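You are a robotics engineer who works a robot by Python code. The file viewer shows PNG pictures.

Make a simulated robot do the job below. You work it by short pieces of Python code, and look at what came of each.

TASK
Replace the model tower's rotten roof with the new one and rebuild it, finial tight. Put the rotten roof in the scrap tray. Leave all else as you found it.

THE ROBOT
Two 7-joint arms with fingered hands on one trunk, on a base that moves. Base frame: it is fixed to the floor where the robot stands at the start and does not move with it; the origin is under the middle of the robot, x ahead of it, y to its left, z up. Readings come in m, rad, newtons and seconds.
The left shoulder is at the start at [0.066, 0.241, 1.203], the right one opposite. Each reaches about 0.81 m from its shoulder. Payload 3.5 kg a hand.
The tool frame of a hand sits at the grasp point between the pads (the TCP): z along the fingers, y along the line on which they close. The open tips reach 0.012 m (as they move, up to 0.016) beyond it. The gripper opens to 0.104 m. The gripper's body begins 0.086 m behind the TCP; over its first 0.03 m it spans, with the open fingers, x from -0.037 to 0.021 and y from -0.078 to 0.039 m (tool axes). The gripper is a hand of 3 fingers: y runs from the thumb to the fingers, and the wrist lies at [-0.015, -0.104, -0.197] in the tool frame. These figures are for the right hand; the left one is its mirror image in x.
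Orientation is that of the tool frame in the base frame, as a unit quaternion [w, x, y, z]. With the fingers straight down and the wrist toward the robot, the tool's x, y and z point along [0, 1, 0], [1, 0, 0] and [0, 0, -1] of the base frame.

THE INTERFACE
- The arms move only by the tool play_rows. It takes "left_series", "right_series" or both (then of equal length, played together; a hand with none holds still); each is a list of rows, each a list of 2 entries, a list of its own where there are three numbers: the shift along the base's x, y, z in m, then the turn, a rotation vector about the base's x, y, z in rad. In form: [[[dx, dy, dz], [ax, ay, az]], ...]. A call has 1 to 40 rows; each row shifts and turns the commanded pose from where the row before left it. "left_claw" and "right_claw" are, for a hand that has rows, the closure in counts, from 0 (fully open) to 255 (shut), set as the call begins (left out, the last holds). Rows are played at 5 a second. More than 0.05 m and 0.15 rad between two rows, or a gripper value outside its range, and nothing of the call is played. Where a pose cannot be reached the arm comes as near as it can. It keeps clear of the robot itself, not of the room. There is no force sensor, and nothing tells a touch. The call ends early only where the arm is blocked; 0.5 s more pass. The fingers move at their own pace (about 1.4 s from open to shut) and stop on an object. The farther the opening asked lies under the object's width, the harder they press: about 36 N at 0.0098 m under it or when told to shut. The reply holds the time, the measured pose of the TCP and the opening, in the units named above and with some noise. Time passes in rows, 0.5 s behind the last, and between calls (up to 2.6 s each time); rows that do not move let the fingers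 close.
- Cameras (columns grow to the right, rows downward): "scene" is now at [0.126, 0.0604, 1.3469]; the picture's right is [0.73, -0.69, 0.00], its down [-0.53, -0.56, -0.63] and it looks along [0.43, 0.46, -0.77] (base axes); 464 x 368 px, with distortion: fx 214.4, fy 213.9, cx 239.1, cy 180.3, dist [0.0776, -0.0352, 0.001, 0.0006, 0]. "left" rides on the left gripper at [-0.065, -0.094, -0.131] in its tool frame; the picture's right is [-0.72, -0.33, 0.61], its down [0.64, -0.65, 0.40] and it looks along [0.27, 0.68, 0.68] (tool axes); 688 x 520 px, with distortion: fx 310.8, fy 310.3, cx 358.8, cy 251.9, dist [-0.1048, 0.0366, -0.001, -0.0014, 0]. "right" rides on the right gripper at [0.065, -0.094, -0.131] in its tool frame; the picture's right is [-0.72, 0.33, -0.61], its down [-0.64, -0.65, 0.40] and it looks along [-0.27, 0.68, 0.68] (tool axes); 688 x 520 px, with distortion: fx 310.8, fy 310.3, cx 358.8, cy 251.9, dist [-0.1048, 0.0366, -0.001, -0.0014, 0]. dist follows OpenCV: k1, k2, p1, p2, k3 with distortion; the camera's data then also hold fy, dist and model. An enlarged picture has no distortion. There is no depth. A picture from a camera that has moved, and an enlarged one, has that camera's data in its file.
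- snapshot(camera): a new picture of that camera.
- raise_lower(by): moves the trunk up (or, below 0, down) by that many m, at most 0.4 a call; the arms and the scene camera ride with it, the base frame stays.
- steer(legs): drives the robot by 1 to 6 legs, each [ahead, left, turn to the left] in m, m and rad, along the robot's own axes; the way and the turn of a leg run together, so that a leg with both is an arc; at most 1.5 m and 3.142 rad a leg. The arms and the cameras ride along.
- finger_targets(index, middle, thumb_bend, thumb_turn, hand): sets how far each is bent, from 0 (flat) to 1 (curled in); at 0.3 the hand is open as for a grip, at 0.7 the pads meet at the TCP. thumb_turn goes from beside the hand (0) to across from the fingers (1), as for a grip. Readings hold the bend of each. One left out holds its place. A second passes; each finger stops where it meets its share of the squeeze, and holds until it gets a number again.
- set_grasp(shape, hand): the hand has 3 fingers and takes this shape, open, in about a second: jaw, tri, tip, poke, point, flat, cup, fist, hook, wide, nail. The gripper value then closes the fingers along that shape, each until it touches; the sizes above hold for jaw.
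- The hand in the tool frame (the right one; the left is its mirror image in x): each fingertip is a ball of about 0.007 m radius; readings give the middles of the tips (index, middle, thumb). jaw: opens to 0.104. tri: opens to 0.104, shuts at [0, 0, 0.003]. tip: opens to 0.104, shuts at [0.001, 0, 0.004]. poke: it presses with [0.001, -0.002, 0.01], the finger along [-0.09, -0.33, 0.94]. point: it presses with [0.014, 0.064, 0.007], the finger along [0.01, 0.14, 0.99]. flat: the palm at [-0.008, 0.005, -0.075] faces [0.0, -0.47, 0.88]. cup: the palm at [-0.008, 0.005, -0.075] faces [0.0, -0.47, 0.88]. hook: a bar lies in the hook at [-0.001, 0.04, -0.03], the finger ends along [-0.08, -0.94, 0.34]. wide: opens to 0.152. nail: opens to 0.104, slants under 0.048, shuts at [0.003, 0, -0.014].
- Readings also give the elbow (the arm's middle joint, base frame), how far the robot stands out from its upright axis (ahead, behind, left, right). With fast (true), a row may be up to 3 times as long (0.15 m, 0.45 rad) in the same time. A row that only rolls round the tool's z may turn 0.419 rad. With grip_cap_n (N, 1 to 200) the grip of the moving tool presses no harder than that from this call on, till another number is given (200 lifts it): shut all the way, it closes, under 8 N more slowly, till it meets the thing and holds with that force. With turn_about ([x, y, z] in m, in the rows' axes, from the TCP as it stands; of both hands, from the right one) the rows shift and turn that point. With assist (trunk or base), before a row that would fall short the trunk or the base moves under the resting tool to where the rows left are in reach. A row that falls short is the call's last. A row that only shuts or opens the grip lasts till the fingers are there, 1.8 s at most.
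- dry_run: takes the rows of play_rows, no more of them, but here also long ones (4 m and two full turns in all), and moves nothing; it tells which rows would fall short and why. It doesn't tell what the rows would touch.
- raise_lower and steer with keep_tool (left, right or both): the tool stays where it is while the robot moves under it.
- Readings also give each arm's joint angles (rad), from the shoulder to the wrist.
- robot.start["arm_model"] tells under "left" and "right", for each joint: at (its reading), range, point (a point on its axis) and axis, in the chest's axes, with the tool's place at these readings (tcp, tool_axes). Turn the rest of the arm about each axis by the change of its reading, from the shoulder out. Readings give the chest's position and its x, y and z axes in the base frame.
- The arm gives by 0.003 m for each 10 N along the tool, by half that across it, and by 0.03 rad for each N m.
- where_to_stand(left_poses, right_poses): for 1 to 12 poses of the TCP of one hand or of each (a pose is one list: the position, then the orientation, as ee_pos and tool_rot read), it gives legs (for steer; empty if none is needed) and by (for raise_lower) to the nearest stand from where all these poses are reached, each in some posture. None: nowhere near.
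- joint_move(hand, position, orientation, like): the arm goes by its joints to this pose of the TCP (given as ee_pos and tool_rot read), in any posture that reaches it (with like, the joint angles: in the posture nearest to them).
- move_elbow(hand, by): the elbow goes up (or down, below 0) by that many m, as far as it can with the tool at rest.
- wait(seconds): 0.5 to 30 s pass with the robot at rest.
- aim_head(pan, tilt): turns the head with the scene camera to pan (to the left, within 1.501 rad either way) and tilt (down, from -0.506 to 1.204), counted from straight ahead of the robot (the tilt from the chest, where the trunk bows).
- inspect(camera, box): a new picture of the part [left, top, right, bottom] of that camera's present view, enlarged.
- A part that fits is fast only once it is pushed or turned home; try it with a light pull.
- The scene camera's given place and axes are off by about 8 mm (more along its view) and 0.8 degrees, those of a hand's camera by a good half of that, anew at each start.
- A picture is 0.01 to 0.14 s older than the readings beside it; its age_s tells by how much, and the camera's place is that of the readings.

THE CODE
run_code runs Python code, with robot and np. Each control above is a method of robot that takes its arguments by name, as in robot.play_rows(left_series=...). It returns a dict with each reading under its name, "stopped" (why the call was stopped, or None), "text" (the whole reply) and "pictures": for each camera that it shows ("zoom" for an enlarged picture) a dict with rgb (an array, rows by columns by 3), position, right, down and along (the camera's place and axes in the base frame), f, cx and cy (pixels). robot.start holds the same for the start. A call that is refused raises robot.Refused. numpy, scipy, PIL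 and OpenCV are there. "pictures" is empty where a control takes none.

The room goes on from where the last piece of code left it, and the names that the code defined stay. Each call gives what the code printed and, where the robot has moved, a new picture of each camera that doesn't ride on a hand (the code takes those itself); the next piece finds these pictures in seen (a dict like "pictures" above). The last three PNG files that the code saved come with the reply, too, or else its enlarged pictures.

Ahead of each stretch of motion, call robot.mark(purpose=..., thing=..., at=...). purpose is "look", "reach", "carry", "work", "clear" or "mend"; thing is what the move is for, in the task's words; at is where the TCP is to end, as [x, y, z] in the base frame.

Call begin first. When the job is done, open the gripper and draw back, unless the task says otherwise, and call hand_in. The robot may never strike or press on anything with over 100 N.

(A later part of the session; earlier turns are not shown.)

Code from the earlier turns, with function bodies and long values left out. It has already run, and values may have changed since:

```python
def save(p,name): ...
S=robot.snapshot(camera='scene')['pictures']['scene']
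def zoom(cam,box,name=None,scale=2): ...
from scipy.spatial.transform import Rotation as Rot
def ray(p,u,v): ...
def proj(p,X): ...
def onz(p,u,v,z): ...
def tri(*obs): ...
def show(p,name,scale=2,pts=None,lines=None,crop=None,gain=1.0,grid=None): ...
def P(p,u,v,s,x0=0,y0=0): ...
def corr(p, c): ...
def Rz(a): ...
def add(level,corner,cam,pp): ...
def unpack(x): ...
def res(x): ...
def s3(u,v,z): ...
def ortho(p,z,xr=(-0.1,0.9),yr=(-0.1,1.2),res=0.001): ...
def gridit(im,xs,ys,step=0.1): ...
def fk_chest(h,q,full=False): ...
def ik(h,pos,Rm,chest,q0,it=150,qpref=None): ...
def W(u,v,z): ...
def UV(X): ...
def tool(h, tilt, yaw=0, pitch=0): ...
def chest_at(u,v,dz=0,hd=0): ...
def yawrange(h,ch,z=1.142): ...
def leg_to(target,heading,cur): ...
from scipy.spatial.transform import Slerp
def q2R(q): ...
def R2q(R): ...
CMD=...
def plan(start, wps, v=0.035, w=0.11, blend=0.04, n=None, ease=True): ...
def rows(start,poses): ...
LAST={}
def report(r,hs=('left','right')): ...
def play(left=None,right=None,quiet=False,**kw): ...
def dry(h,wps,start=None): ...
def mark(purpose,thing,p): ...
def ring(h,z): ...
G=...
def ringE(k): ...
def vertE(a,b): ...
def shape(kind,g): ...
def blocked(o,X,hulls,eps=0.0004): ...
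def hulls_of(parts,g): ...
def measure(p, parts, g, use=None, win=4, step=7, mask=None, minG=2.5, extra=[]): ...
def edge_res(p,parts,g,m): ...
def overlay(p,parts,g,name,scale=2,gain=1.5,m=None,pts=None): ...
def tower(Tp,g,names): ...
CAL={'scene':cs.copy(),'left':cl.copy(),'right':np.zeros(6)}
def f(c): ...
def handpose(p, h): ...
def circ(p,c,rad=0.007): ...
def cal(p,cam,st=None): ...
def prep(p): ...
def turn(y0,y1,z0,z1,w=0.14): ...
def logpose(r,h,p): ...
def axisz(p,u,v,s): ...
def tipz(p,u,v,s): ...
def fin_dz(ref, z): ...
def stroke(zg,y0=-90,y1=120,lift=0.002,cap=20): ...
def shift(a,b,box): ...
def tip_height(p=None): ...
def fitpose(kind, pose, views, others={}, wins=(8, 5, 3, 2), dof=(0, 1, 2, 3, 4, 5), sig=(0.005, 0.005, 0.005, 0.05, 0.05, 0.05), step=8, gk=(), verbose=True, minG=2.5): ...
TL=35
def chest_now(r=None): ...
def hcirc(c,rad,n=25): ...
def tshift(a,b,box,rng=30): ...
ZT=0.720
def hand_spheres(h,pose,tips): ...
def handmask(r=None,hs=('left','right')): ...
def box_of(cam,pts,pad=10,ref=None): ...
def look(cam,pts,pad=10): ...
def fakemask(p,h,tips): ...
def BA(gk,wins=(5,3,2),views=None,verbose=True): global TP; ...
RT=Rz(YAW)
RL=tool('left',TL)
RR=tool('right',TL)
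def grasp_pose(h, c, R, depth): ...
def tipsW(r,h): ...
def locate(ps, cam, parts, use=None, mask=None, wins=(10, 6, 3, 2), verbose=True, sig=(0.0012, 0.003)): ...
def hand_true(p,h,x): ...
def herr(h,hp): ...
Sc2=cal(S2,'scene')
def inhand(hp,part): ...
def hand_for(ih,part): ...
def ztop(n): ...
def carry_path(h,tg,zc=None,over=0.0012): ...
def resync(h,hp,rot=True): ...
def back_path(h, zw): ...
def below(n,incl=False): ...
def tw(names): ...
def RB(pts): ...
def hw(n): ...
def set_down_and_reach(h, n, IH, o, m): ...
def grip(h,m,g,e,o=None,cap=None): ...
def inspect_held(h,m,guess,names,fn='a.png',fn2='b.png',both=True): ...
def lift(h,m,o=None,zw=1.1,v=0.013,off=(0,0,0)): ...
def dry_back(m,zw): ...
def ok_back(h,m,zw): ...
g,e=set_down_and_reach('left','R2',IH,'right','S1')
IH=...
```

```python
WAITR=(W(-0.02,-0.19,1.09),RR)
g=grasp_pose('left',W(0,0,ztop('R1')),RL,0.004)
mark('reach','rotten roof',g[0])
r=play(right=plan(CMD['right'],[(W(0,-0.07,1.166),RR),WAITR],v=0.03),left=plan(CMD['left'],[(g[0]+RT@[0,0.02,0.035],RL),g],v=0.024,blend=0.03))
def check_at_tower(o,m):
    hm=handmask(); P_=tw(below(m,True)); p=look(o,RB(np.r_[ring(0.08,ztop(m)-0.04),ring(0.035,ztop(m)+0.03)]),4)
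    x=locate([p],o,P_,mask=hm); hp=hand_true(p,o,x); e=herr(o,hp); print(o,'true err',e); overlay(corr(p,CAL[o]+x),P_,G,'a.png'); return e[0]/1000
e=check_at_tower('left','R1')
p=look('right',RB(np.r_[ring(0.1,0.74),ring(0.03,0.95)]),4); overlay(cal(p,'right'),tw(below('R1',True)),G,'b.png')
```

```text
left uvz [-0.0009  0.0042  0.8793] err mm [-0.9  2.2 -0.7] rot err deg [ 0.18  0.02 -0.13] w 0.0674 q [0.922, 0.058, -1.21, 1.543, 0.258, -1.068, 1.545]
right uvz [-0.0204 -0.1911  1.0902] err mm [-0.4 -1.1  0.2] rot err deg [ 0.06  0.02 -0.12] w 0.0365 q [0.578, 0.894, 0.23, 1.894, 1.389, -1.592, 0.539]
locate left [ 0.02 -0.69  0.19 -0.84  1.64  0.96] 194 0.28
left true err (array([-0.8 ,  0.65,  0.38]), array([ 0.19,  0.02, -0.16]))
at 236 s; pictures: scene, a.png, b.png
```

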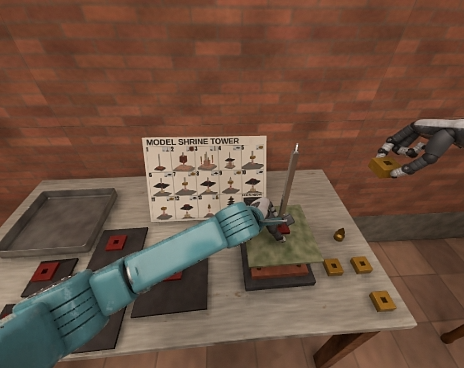

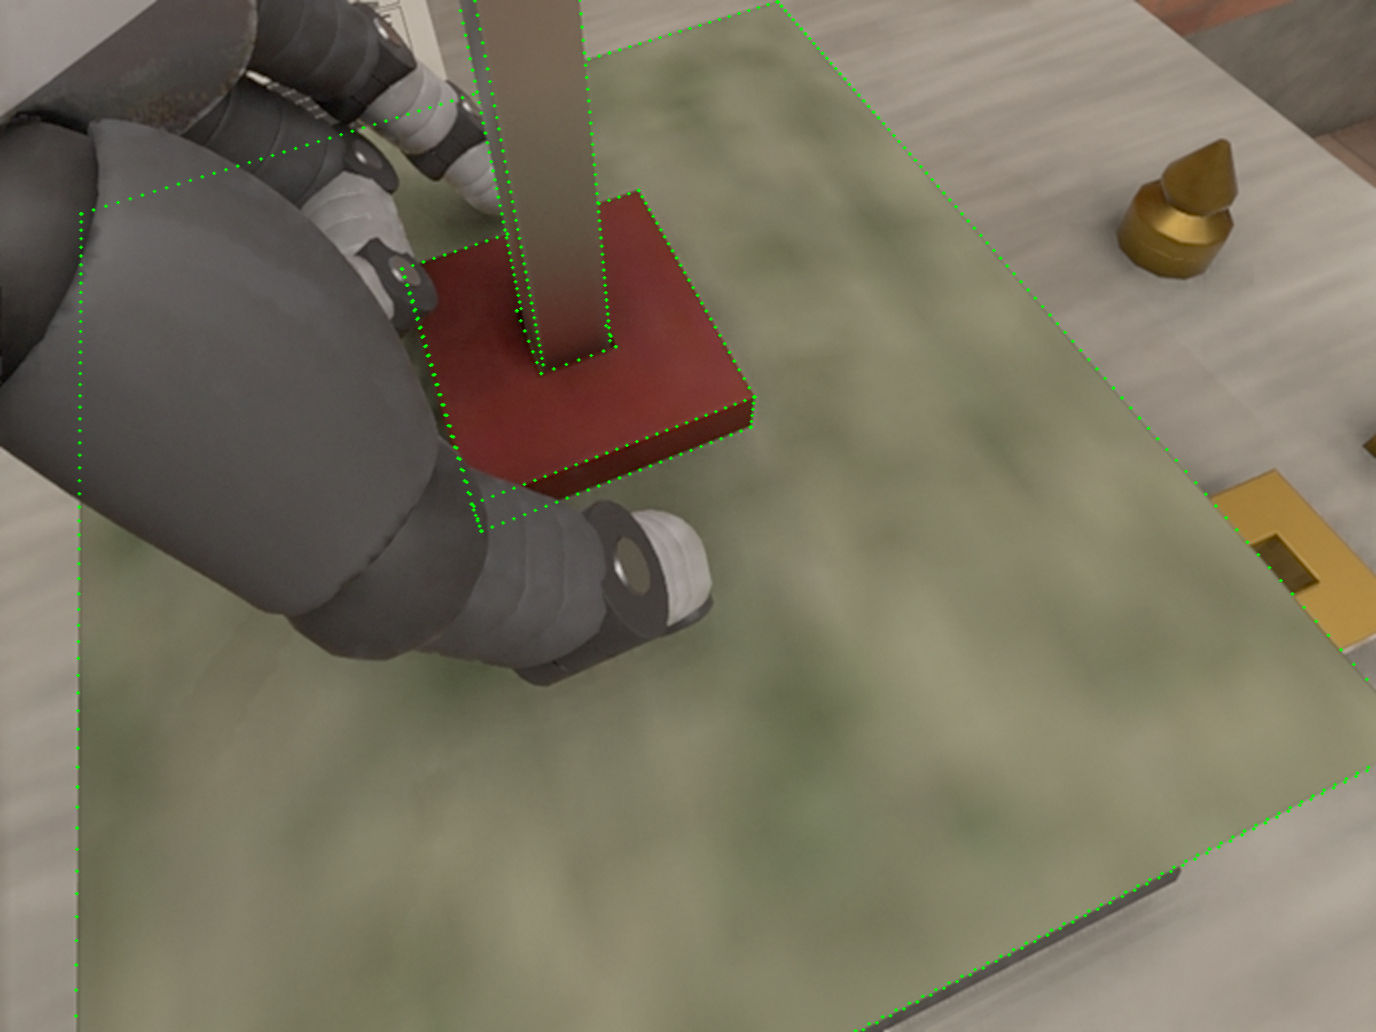

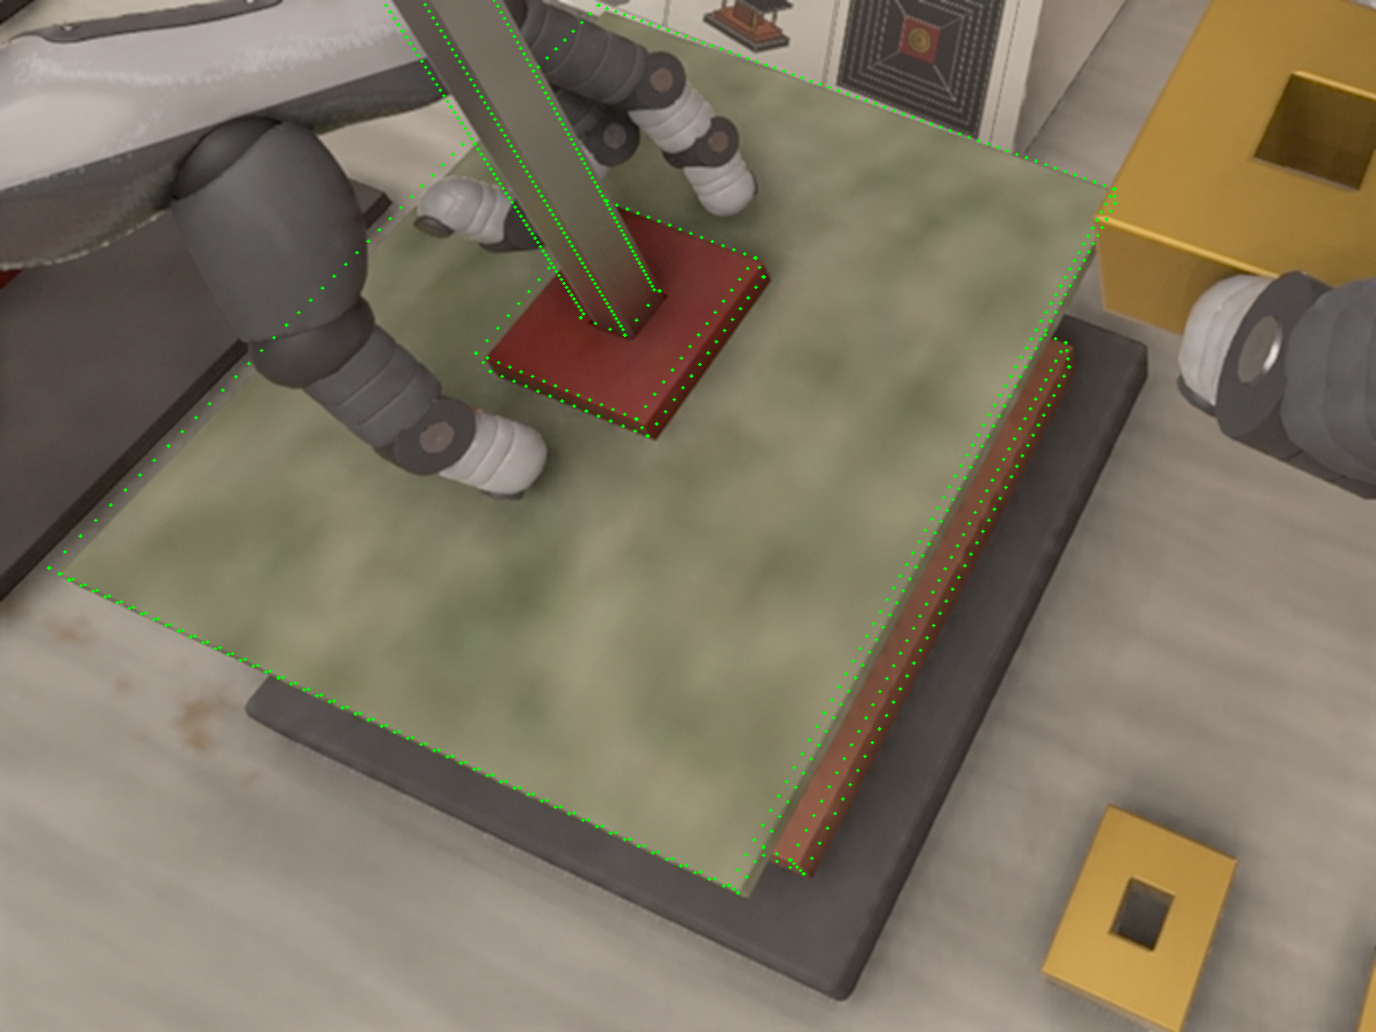

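```python
zb0=zoom('scene',[238,232,328,298])
grip('left','R1',g,np.zeros(3),None,cap=30)
mark('carry','rotten roof',W(0.2,0.70,0.765))
r=play(left=plan(CMD['left'],[(g[0]+[0,0,0.012],RL)],v=0.005)); print(r['left_fingertips'])
zb1=zoom('scene',[238,232,328,298]); show(zb0,'b.png',2,gain=1.5); show(zb1,'c.png',2,gain=1.5)
IH,part=inspect_held('left','R1',(W(0,0,ztop('R1')+0.012),RT),['post','plinth'],both=False)
```

```text
left uvz [-0.0012  0.0044  0.8797] err mm [-1.2  2.4 -0.3] rot err deg [ 0.21  0.04 -0.07] w 0.0384 q [0.923, 0.058, -1.208, 1.545, 0.262, -1.072, 1.545]
[[-0.0024, 0.0275, 0.0037], [0.0099, -0.0028, -0.0529], [-0.0006, -0.0281, 0.0025]]
left uvz [-0.0003  0.0025  0.8902] err mm [-0.3  0.5 -1.8] rot err deg [ 0.23  0.19 -0.12] w 0.0368 q [0.953, 0.059, -1.213, 1.56, 0.286, -1.096, 1.553]
[[-0.0017, 0.0271, 0.0033], [0.0083, -0.002, -0.0591], [0.0017, -0.0291, 0.0024]]
R1 uvz [-0.0006 -0.0001  0.8904] rot [-0.05 -1.01 -2.34] sd [0.11 0.1  0.13 1.6  1.68 1.27] [(173, 0.2)] {}
in hand [ 0.  -2.9 -0.1]
at 239 s; pictures: scene, b.png, c.png, a.png
```

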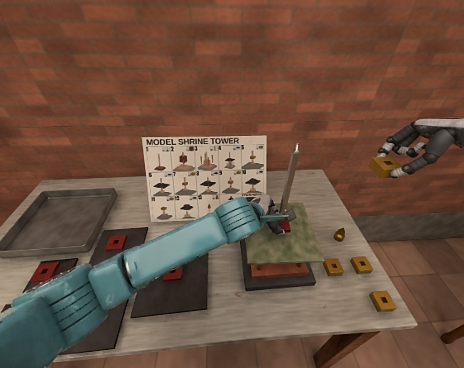

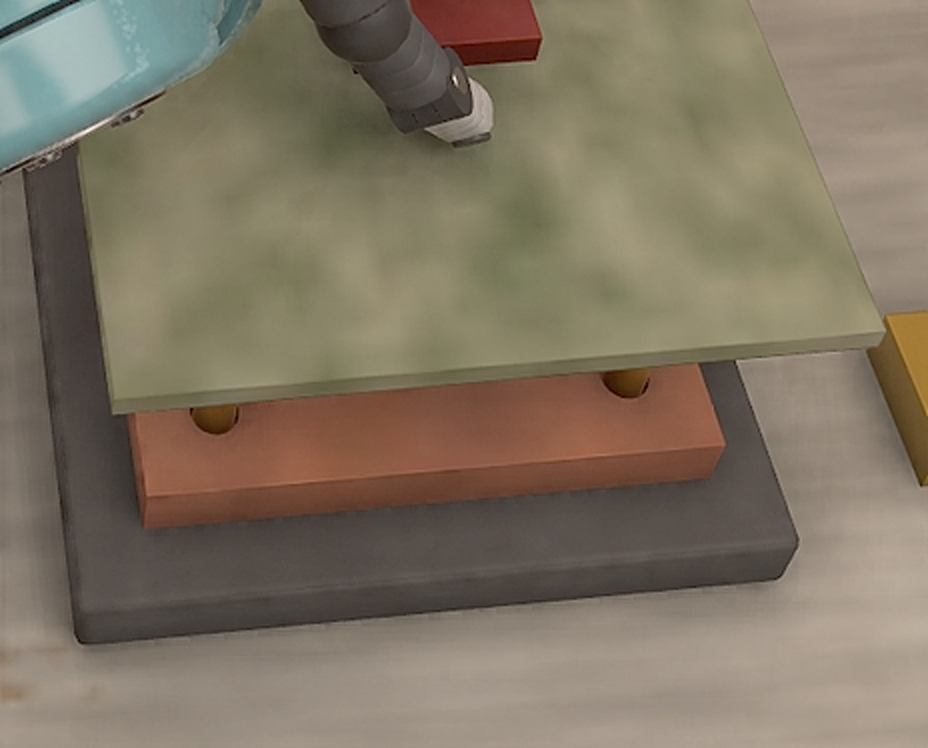

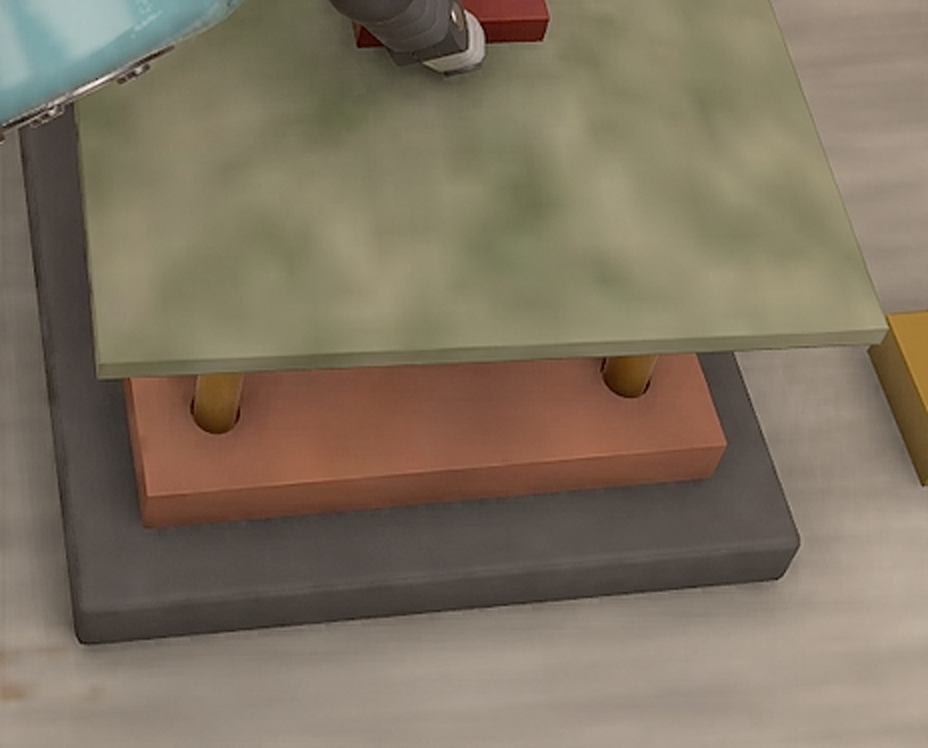

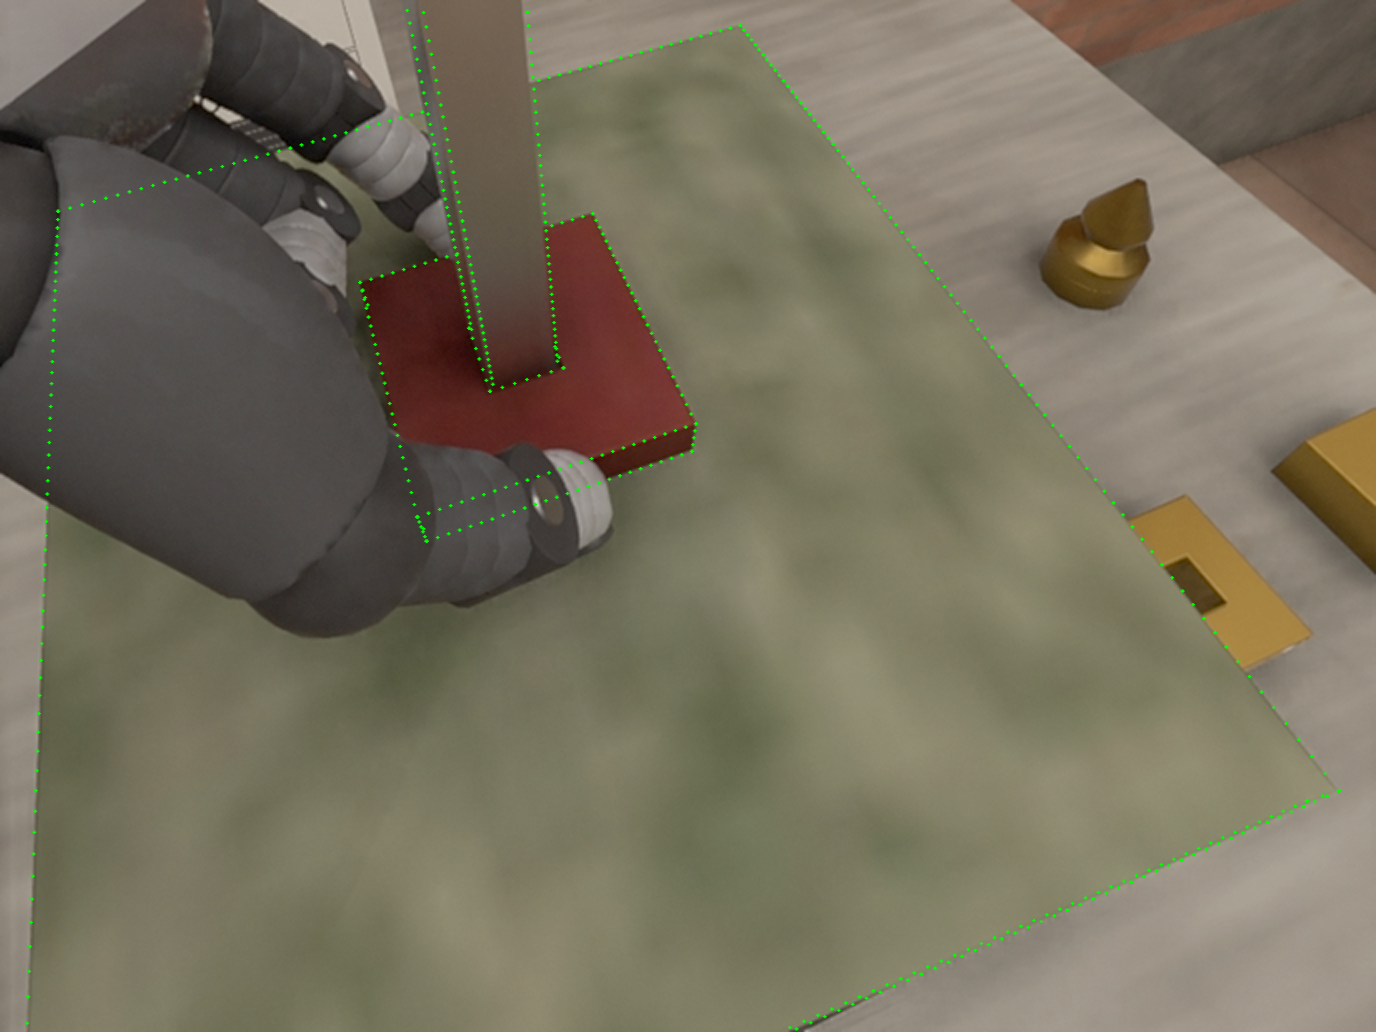

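```python
Rc=Rot.from_rotvec(RT@np.radians([0,0.8,2.0])).as_matrix()@RL
ps=plan(CMD['left'],[(W(0,0.0025,1.190),Rc)],v=0.015); ps=[(p,Rc if i>=2 else Slerp([0,3],Rot.from_matrix([RL,Rc]))(i+1).as_matrix()) for i,(p,R_) in enumerate(ps)]
r=play(left=ps); print(r['left_fingertips'])
IH,part=inspect_held('left','R1',(W(0,0,1.19),RT),['post','plinth'])
zb2=zoom('scene',[228,205,338,298]); overlay(cal(zb2,'scene'),tw(['post','plinth']),G,'c.png',3)
```

```text
left uvz [0.001  0.0046 1.1899] err mm [ 1.   2.1 -0.1] rot err deg [-0.05  0.05  0.11] w 0.0371 q [1.656, -0.014, -1.038, 1.595, 0.873, -1.541, 1.66]
[[-0.0017, 0.0271, 0.0033], [0.0083, -0.002, -0.0591], [-0.0047, -0.0293, 0.0033]]
R1 uvz [ 0.     -0.002   1.1908] rot [0.18 2.47 4.42] sd [0.08 0.09 0.12 1.51 1.47 1.04] [(193, 0.19)] {}
in hand [ 0.3 -5.4  1.2]
at 244 s; pictures: scene, a.png, b.png, c.png
```

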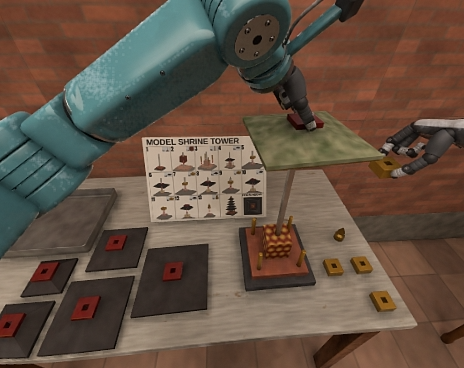

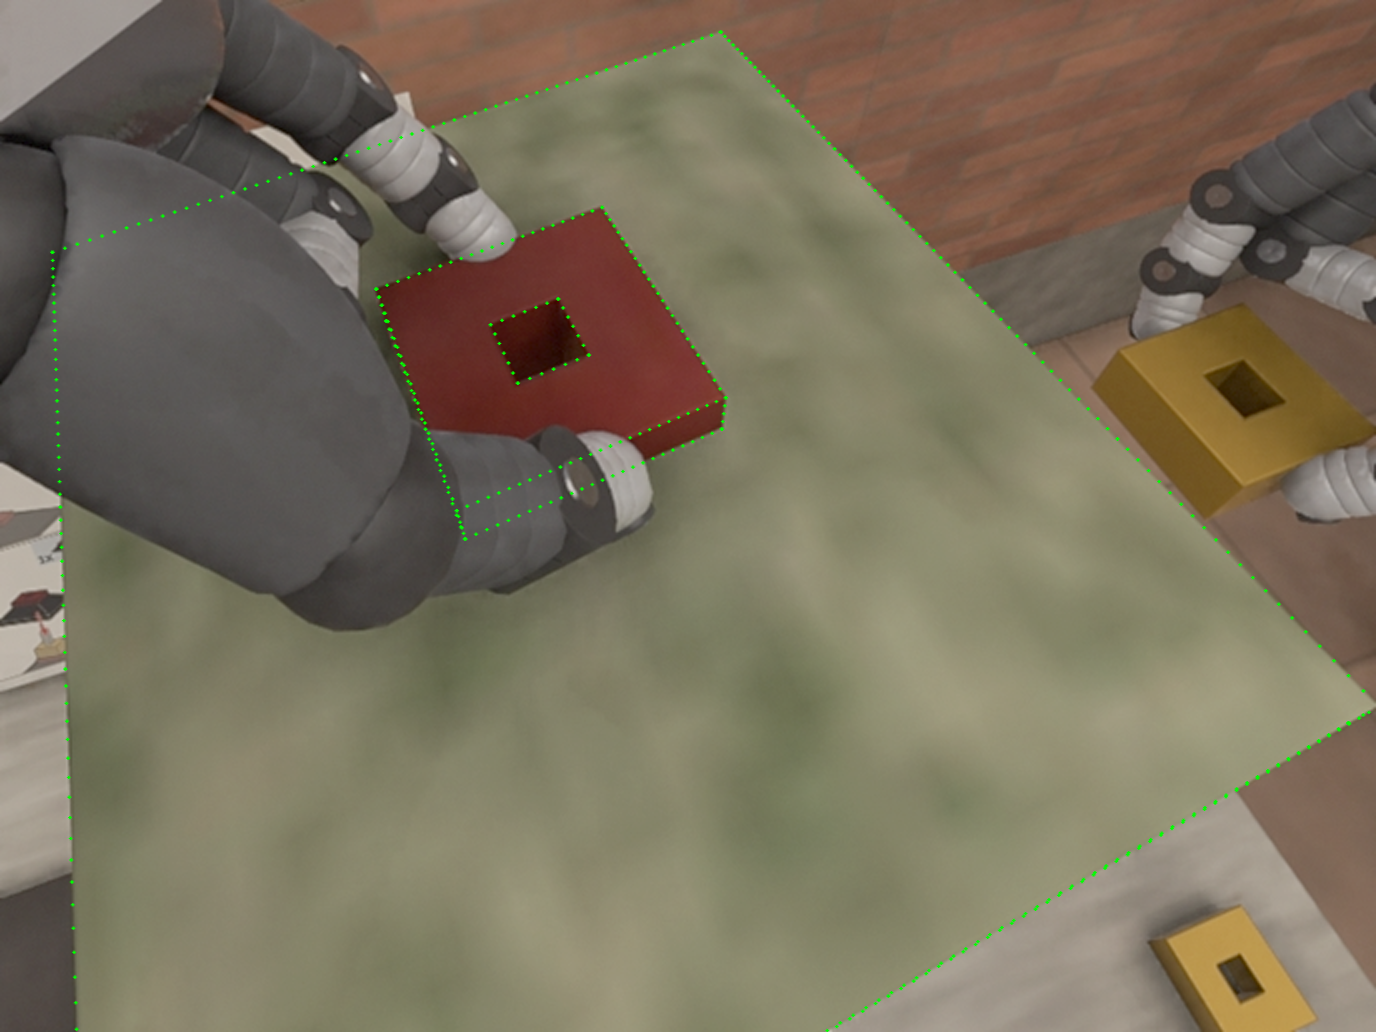

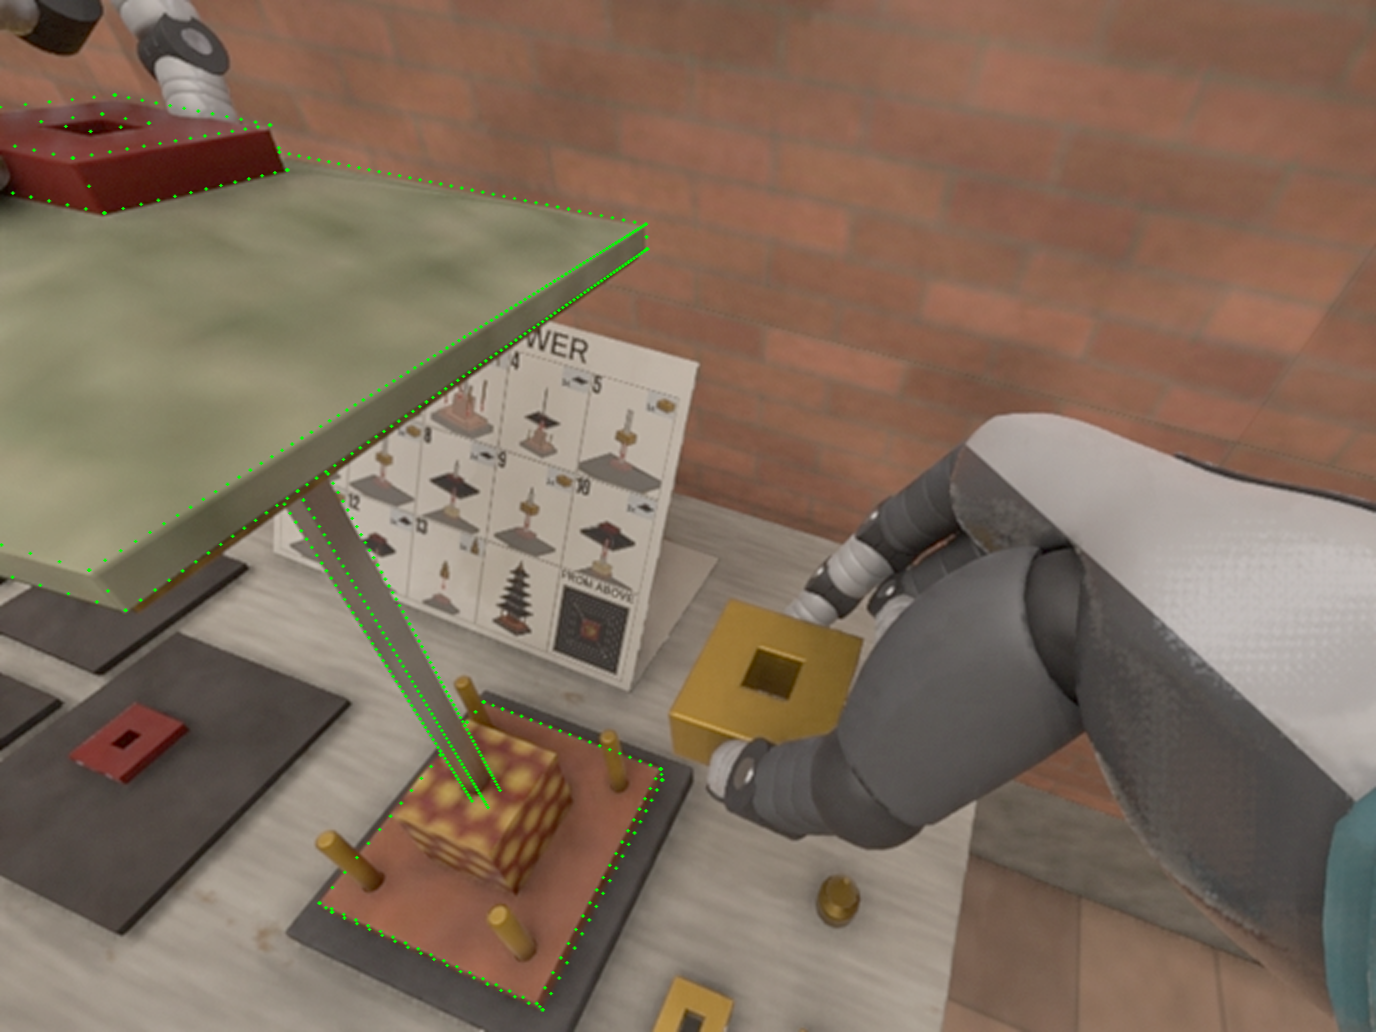

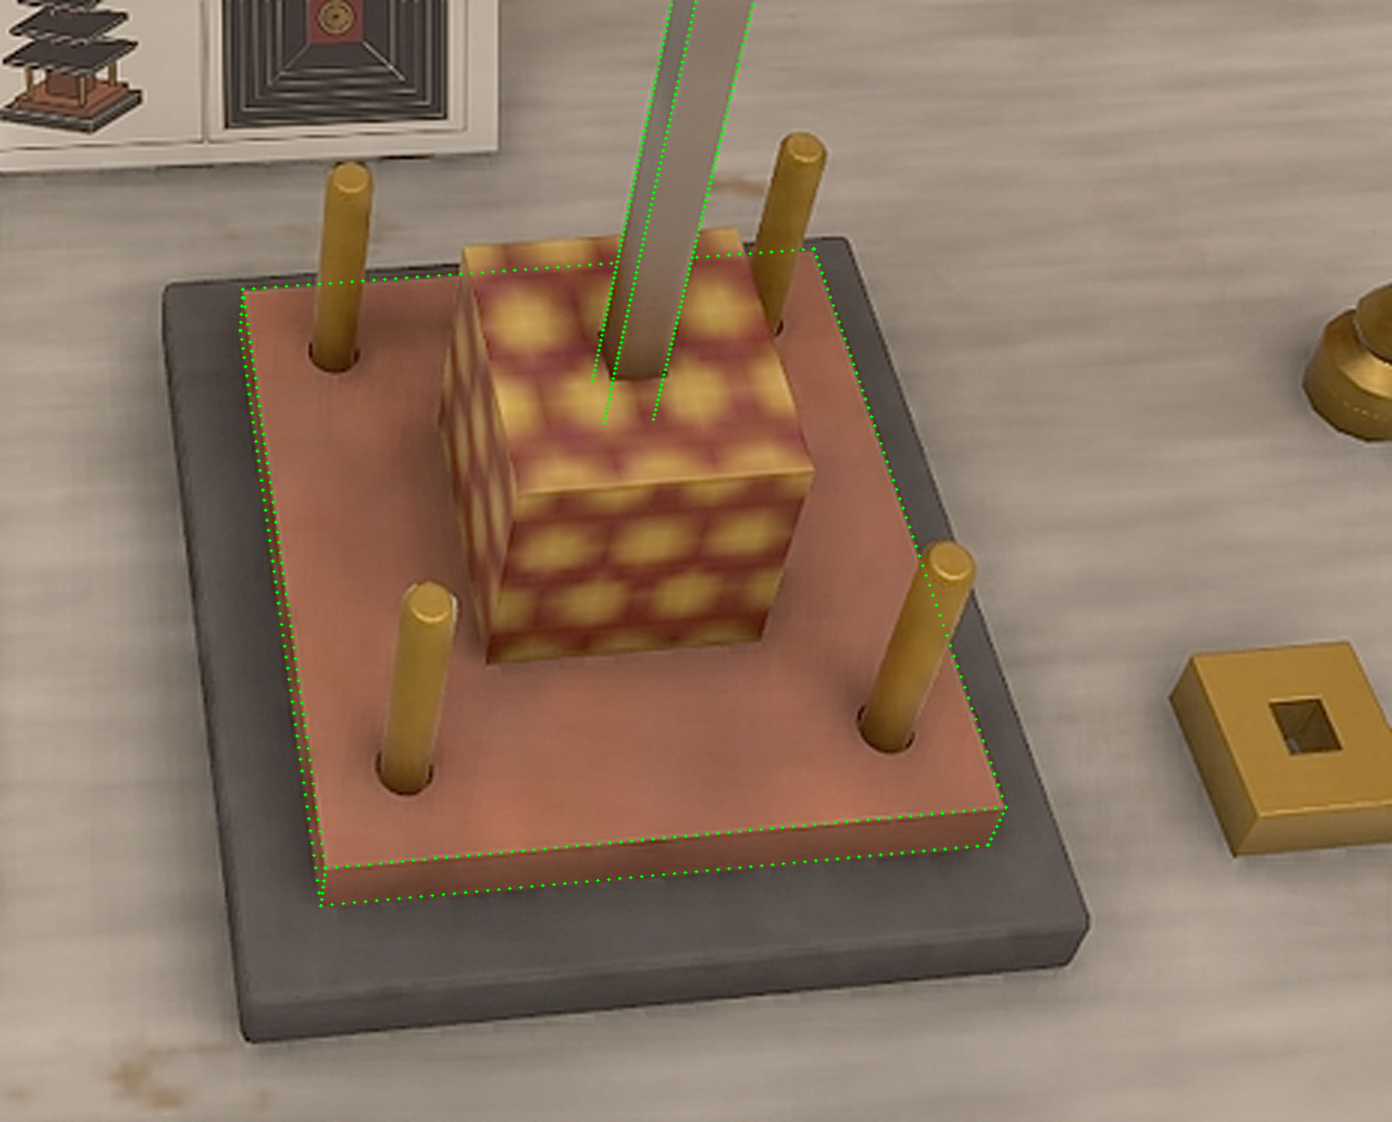

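```python
mark('look','scrap tray',CMD['left'][0])
r=robot.aim_head(pan=0.35,tilt=1.2); print(r['stands out'],r['left_fingertips'])
p=robot.snapshot(camera='scene')['pictures']['scene']; show(p,'a.png',3,gain=1.4)
print(UV(p['position']))
```

```text
[0.549, 0.24, 0.303, 0.551] [[-0.0017, 0.0271, 0.0033], [0.0083, -0.002, -0.0591], [-0.0003, -0.029, 0.0024]]
[-0.3732  0.1747  1.3231]
at 246 s; pictures: scene, a.png
```

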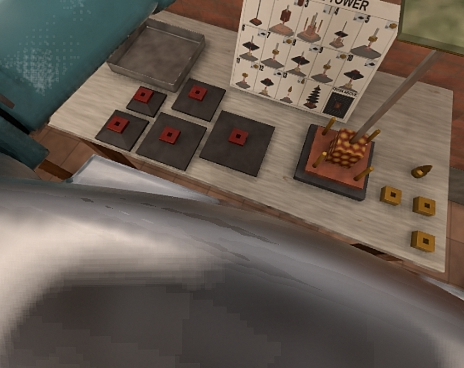

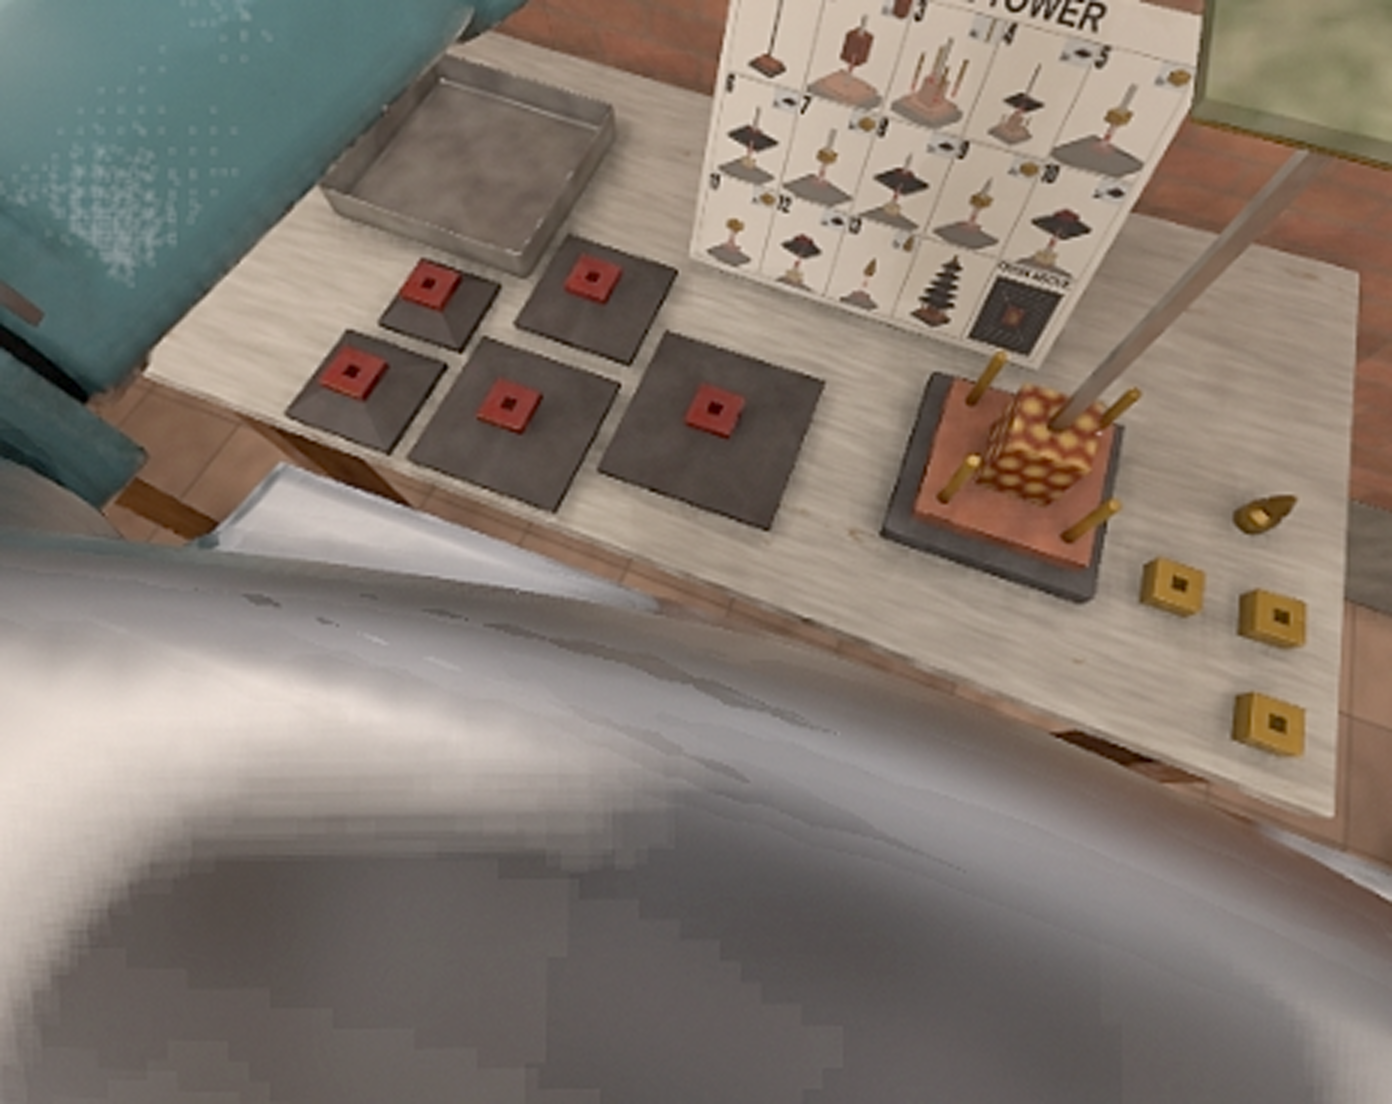

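```python
IH,part=inspect_held('left','R1',part,['post','plinth'],both=False)
zt_=zoom('scene',[100,10,215,100]); show(zt_,'b.png',3,gain=1.5); ztc=cal(zt_,'scene')
for n,(u,v) in {'card TL':(142,137),'card TR':(266,135)}.items():
    o,d=ray(Sc2,u,v); print(n,[np.round(UV(o+d*(zz-o[2])/d[2]),3) for zz in (0.95,0.98,1.0)])
print(UV(tri((Sc2,142.3,137),P(cal(S,'scene'),547,177,3))[0]))
```

```text
R1 uvz [-0.0002 -0.0009  1.1901] rot [0.24 0.56 1.46] sd [0.09 0.1  0.12 1.58 1.56 1.19] [(186, 0.2)] {}
in hand [ 0.4 -4.2  0.3]
card TL [array([0.382, 0.429, 0.95 ]), array([0.328, 0.409, 0.98 ]), array([0.292, 0.395, 1.   ])]
card TR [array([ 0.368, -0.028,  0.95 ]), array([ 0.316, -0.015,  0.98 ]), array([ 0.281, -0.006,  1.   ])]
[0.3129 0.4025 0.9873]
at 246 s; pictures: a.png, b.png
```

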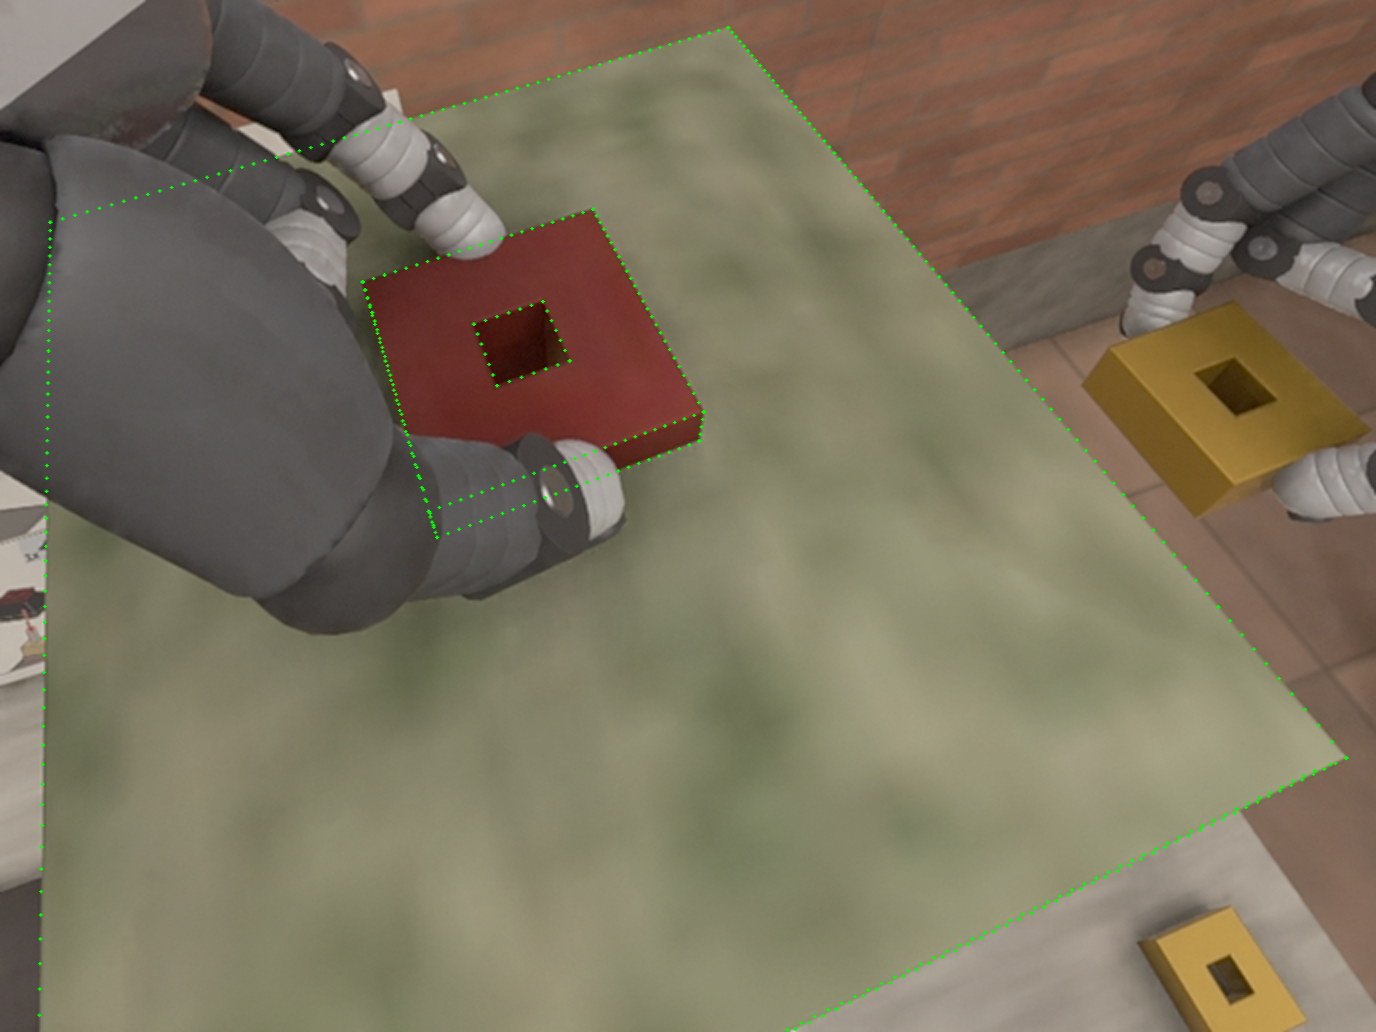

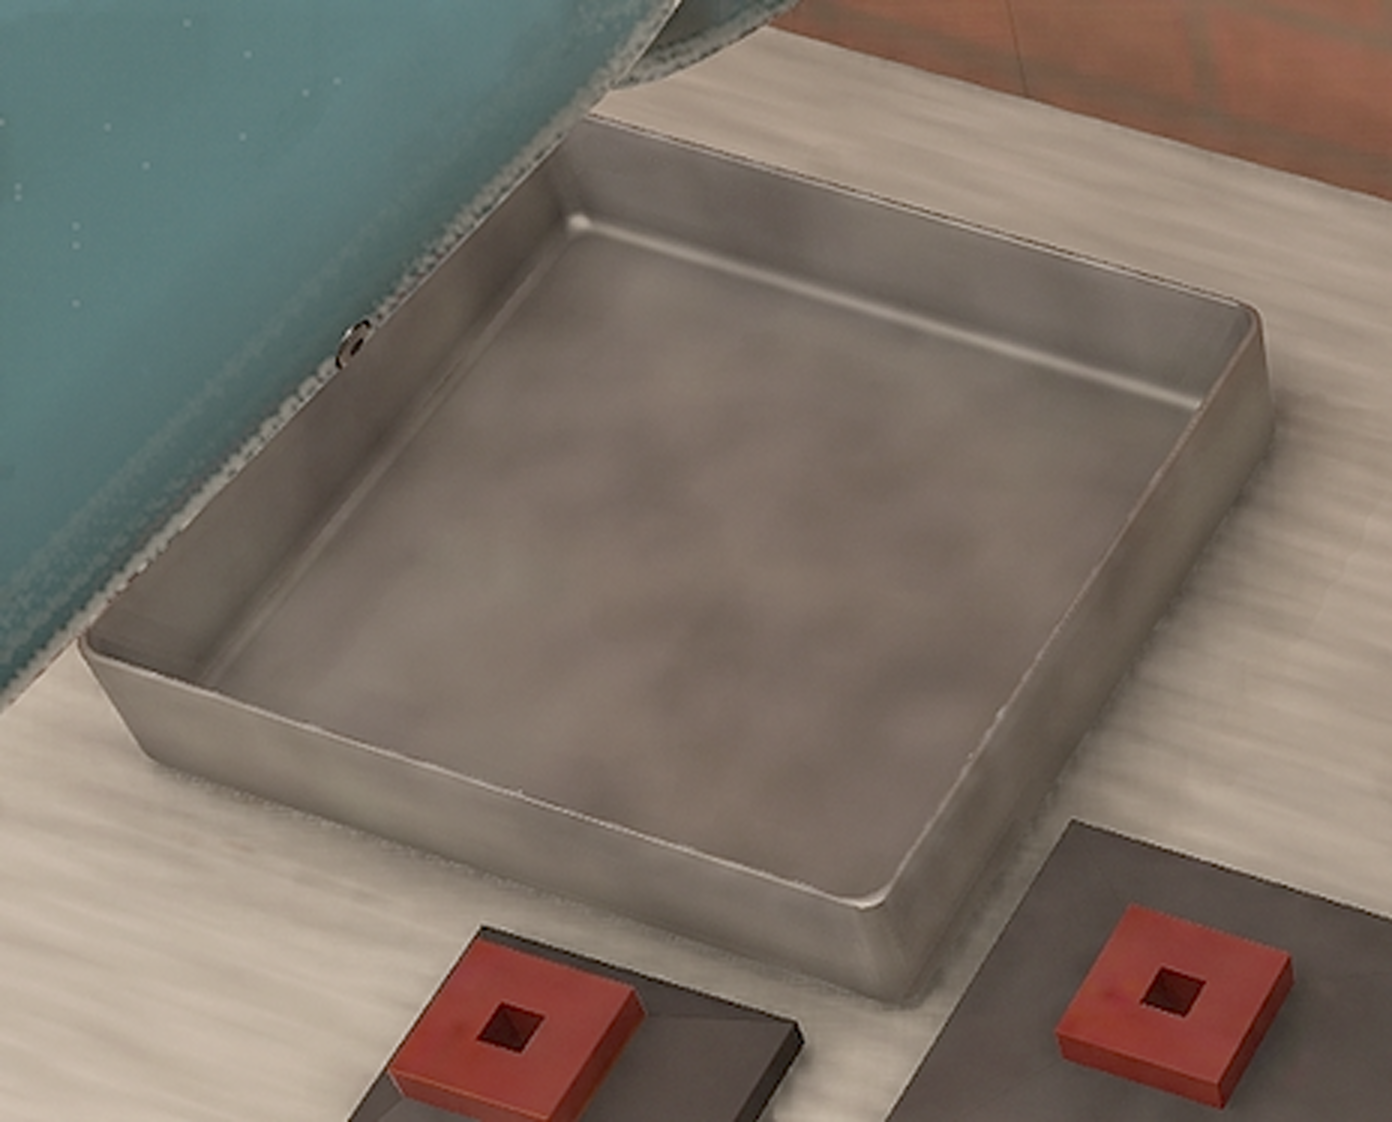

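```python
print('bottom',[UV(onz(*P(ztc,u,v,3),ZT)) for u,v in [(910,1008),(150,762),(1275,440)]])
for zr in (0.75,0.755,0.76): print(zr,[np.round(UV(onz(*P(ztc,u,v,3),zr))[:2],3) for u,v in [(880,914),(76,652),(1262,306),(588,113)]])
R90=tool('left',TL,90)
wps=[(W(0.0,0.2,1.19),tool('left',TL,15)),(W(0.12,0.6,1.13),tool('left',TL,75)),(W(0.17,0.68,1.07),R90)]
dry('left',wps)
q,e_,m,el=ik('left',W(0.203,0.70,0.765),R90,(chest_now()[0]-[0,0,0.2],chest_now()[1]),np.array([1.2,0.6,-0.8,0.8,1.0,-0.8,0.2])); print(q,e_,m,UV(el))
```

```text
bottom [array([0.07  , 0.5754, 0.72  ]), array([0.072 , 0.8279, 0.72  ]), array([0.3197, 0.5709, 0.72  ])]
0.75 [array([0.074, 0.578]), array([0.078, 0.838]), array([0.337, 0.579]), array([0.34 , 0.817])]
0.755 [array([0.07 , 0.575]), array([0.074, 0.833]), array([0.331, 0.575]), array([0.334, 0.811])]
0.76 [array([0.066, 0.571]), array([0.07 , 0.827]), array([0.325, 0.572]), array([0.327, 0.806])]
every row is in reach
left fingertips at the last pose, as now bent (base frame): [[0.349, 1.109, 1.069], [0.315, 1.068, 1.114], [0.364, 1.056, 1.069]]
[ 1.1361  0.5168 -0.2947  0.8156 -0.0673 -1.1646  1.6818] 2.231879682889291e-16 0.7807204729401412 [-0.1938  0.5367  0.8822]
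at 246 s; pictures: scene
```

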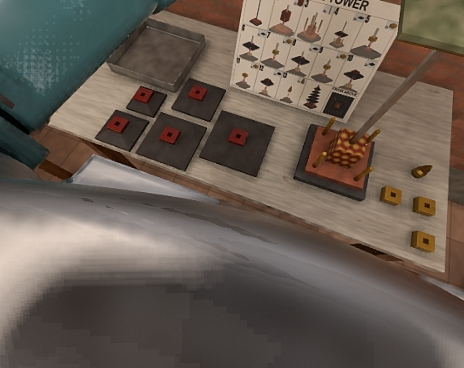

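```python
TRAY=(0.198,0.70)
mark('carry','rotten roof',W(*TRAY,0.763))
wps=[(W(0.0,0.2,1.19),tool('left',TL,15)),(W(0.12,0.58,1.13),tool('left',TL,72)),(W(0.192,0.699,1.05),R90)]
r=play(left=plan(CMD['left'],wps,v=0.035,w=0.09,blend=0.08))
c0=np.array(r['chest position'])
r=robot.raise_lower(by=-0.18); LAST['r']=r; print(r['stopped'],np.array(r['chest position'])-c0,r['chest axes'],r['stands out'])
for h in CMD: CMD[h]=(CMD[h][0]+[0,0,-0.18],CMD[h][1])
report(r)
IH,part=inspect_held('left','R1',(CMD['left'][0]+CMD['left'][1]@IH[0],CMD['left'][1]@IH[1]),['post','plinth'],both=False)
p=robot.snapshot(camera='scene')['pictures']['scene']
sq=lambda h,c,z:np.r_[ring(h,z),ring(h,z)[:1]]@RT.T+W(*c,0)
show(cal(p,'scene'),'b.png',3,gain=1.4,lines=[sq(0.128,TRAY,0.758)])
```

```text
left uvz [0.1899 0.6984 1.0523] err mm [-2.1 -0.6  2.3] rot err deg [-0.12  0.17  0.07] w 0.037 q [1.41, 0.791, -0.946, 0.991, 0.443, -1.326, 1.88]
None [ 0.0629  0.0205 -0.1806] [[0.9044, 0.2886, -0.3143], [-0.3041, 0.9526, -0.0002], [0.2993, 0.0958, 0.9493]] [0.706, 0.24, 0.595, 0.576]
left uvz [0.1903 0.7005 0.8724] err mm [-1.7  1.5  2.4] rot err deg [-0.02  0.15  0.1 ] w 0.0371 q [1.154, 0.696, -0.169, 1.424, 0.068, -1.593, 1.595]
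right uvz [-0.0213 -0.1907  0.9113] err mm [-1.3 -0.7  1.3] rot err deg [-0.07 -0.3  -0.39] w 0.0365 q [0.372, 1.035, 0.538, 2.115, 1.569, -1.487, 0.613]
R1 uvz [0.1944 0.6999 0.8737] rot [ 0.31  1.78 90.58] sd [0.1  0.09 0.11 1.45 1.51 1.12] [(189, 0.16)] {}
in hand [ 0.4 -5.1  0.7]
at 254 s; pictures: scene, a.png, b.png
```

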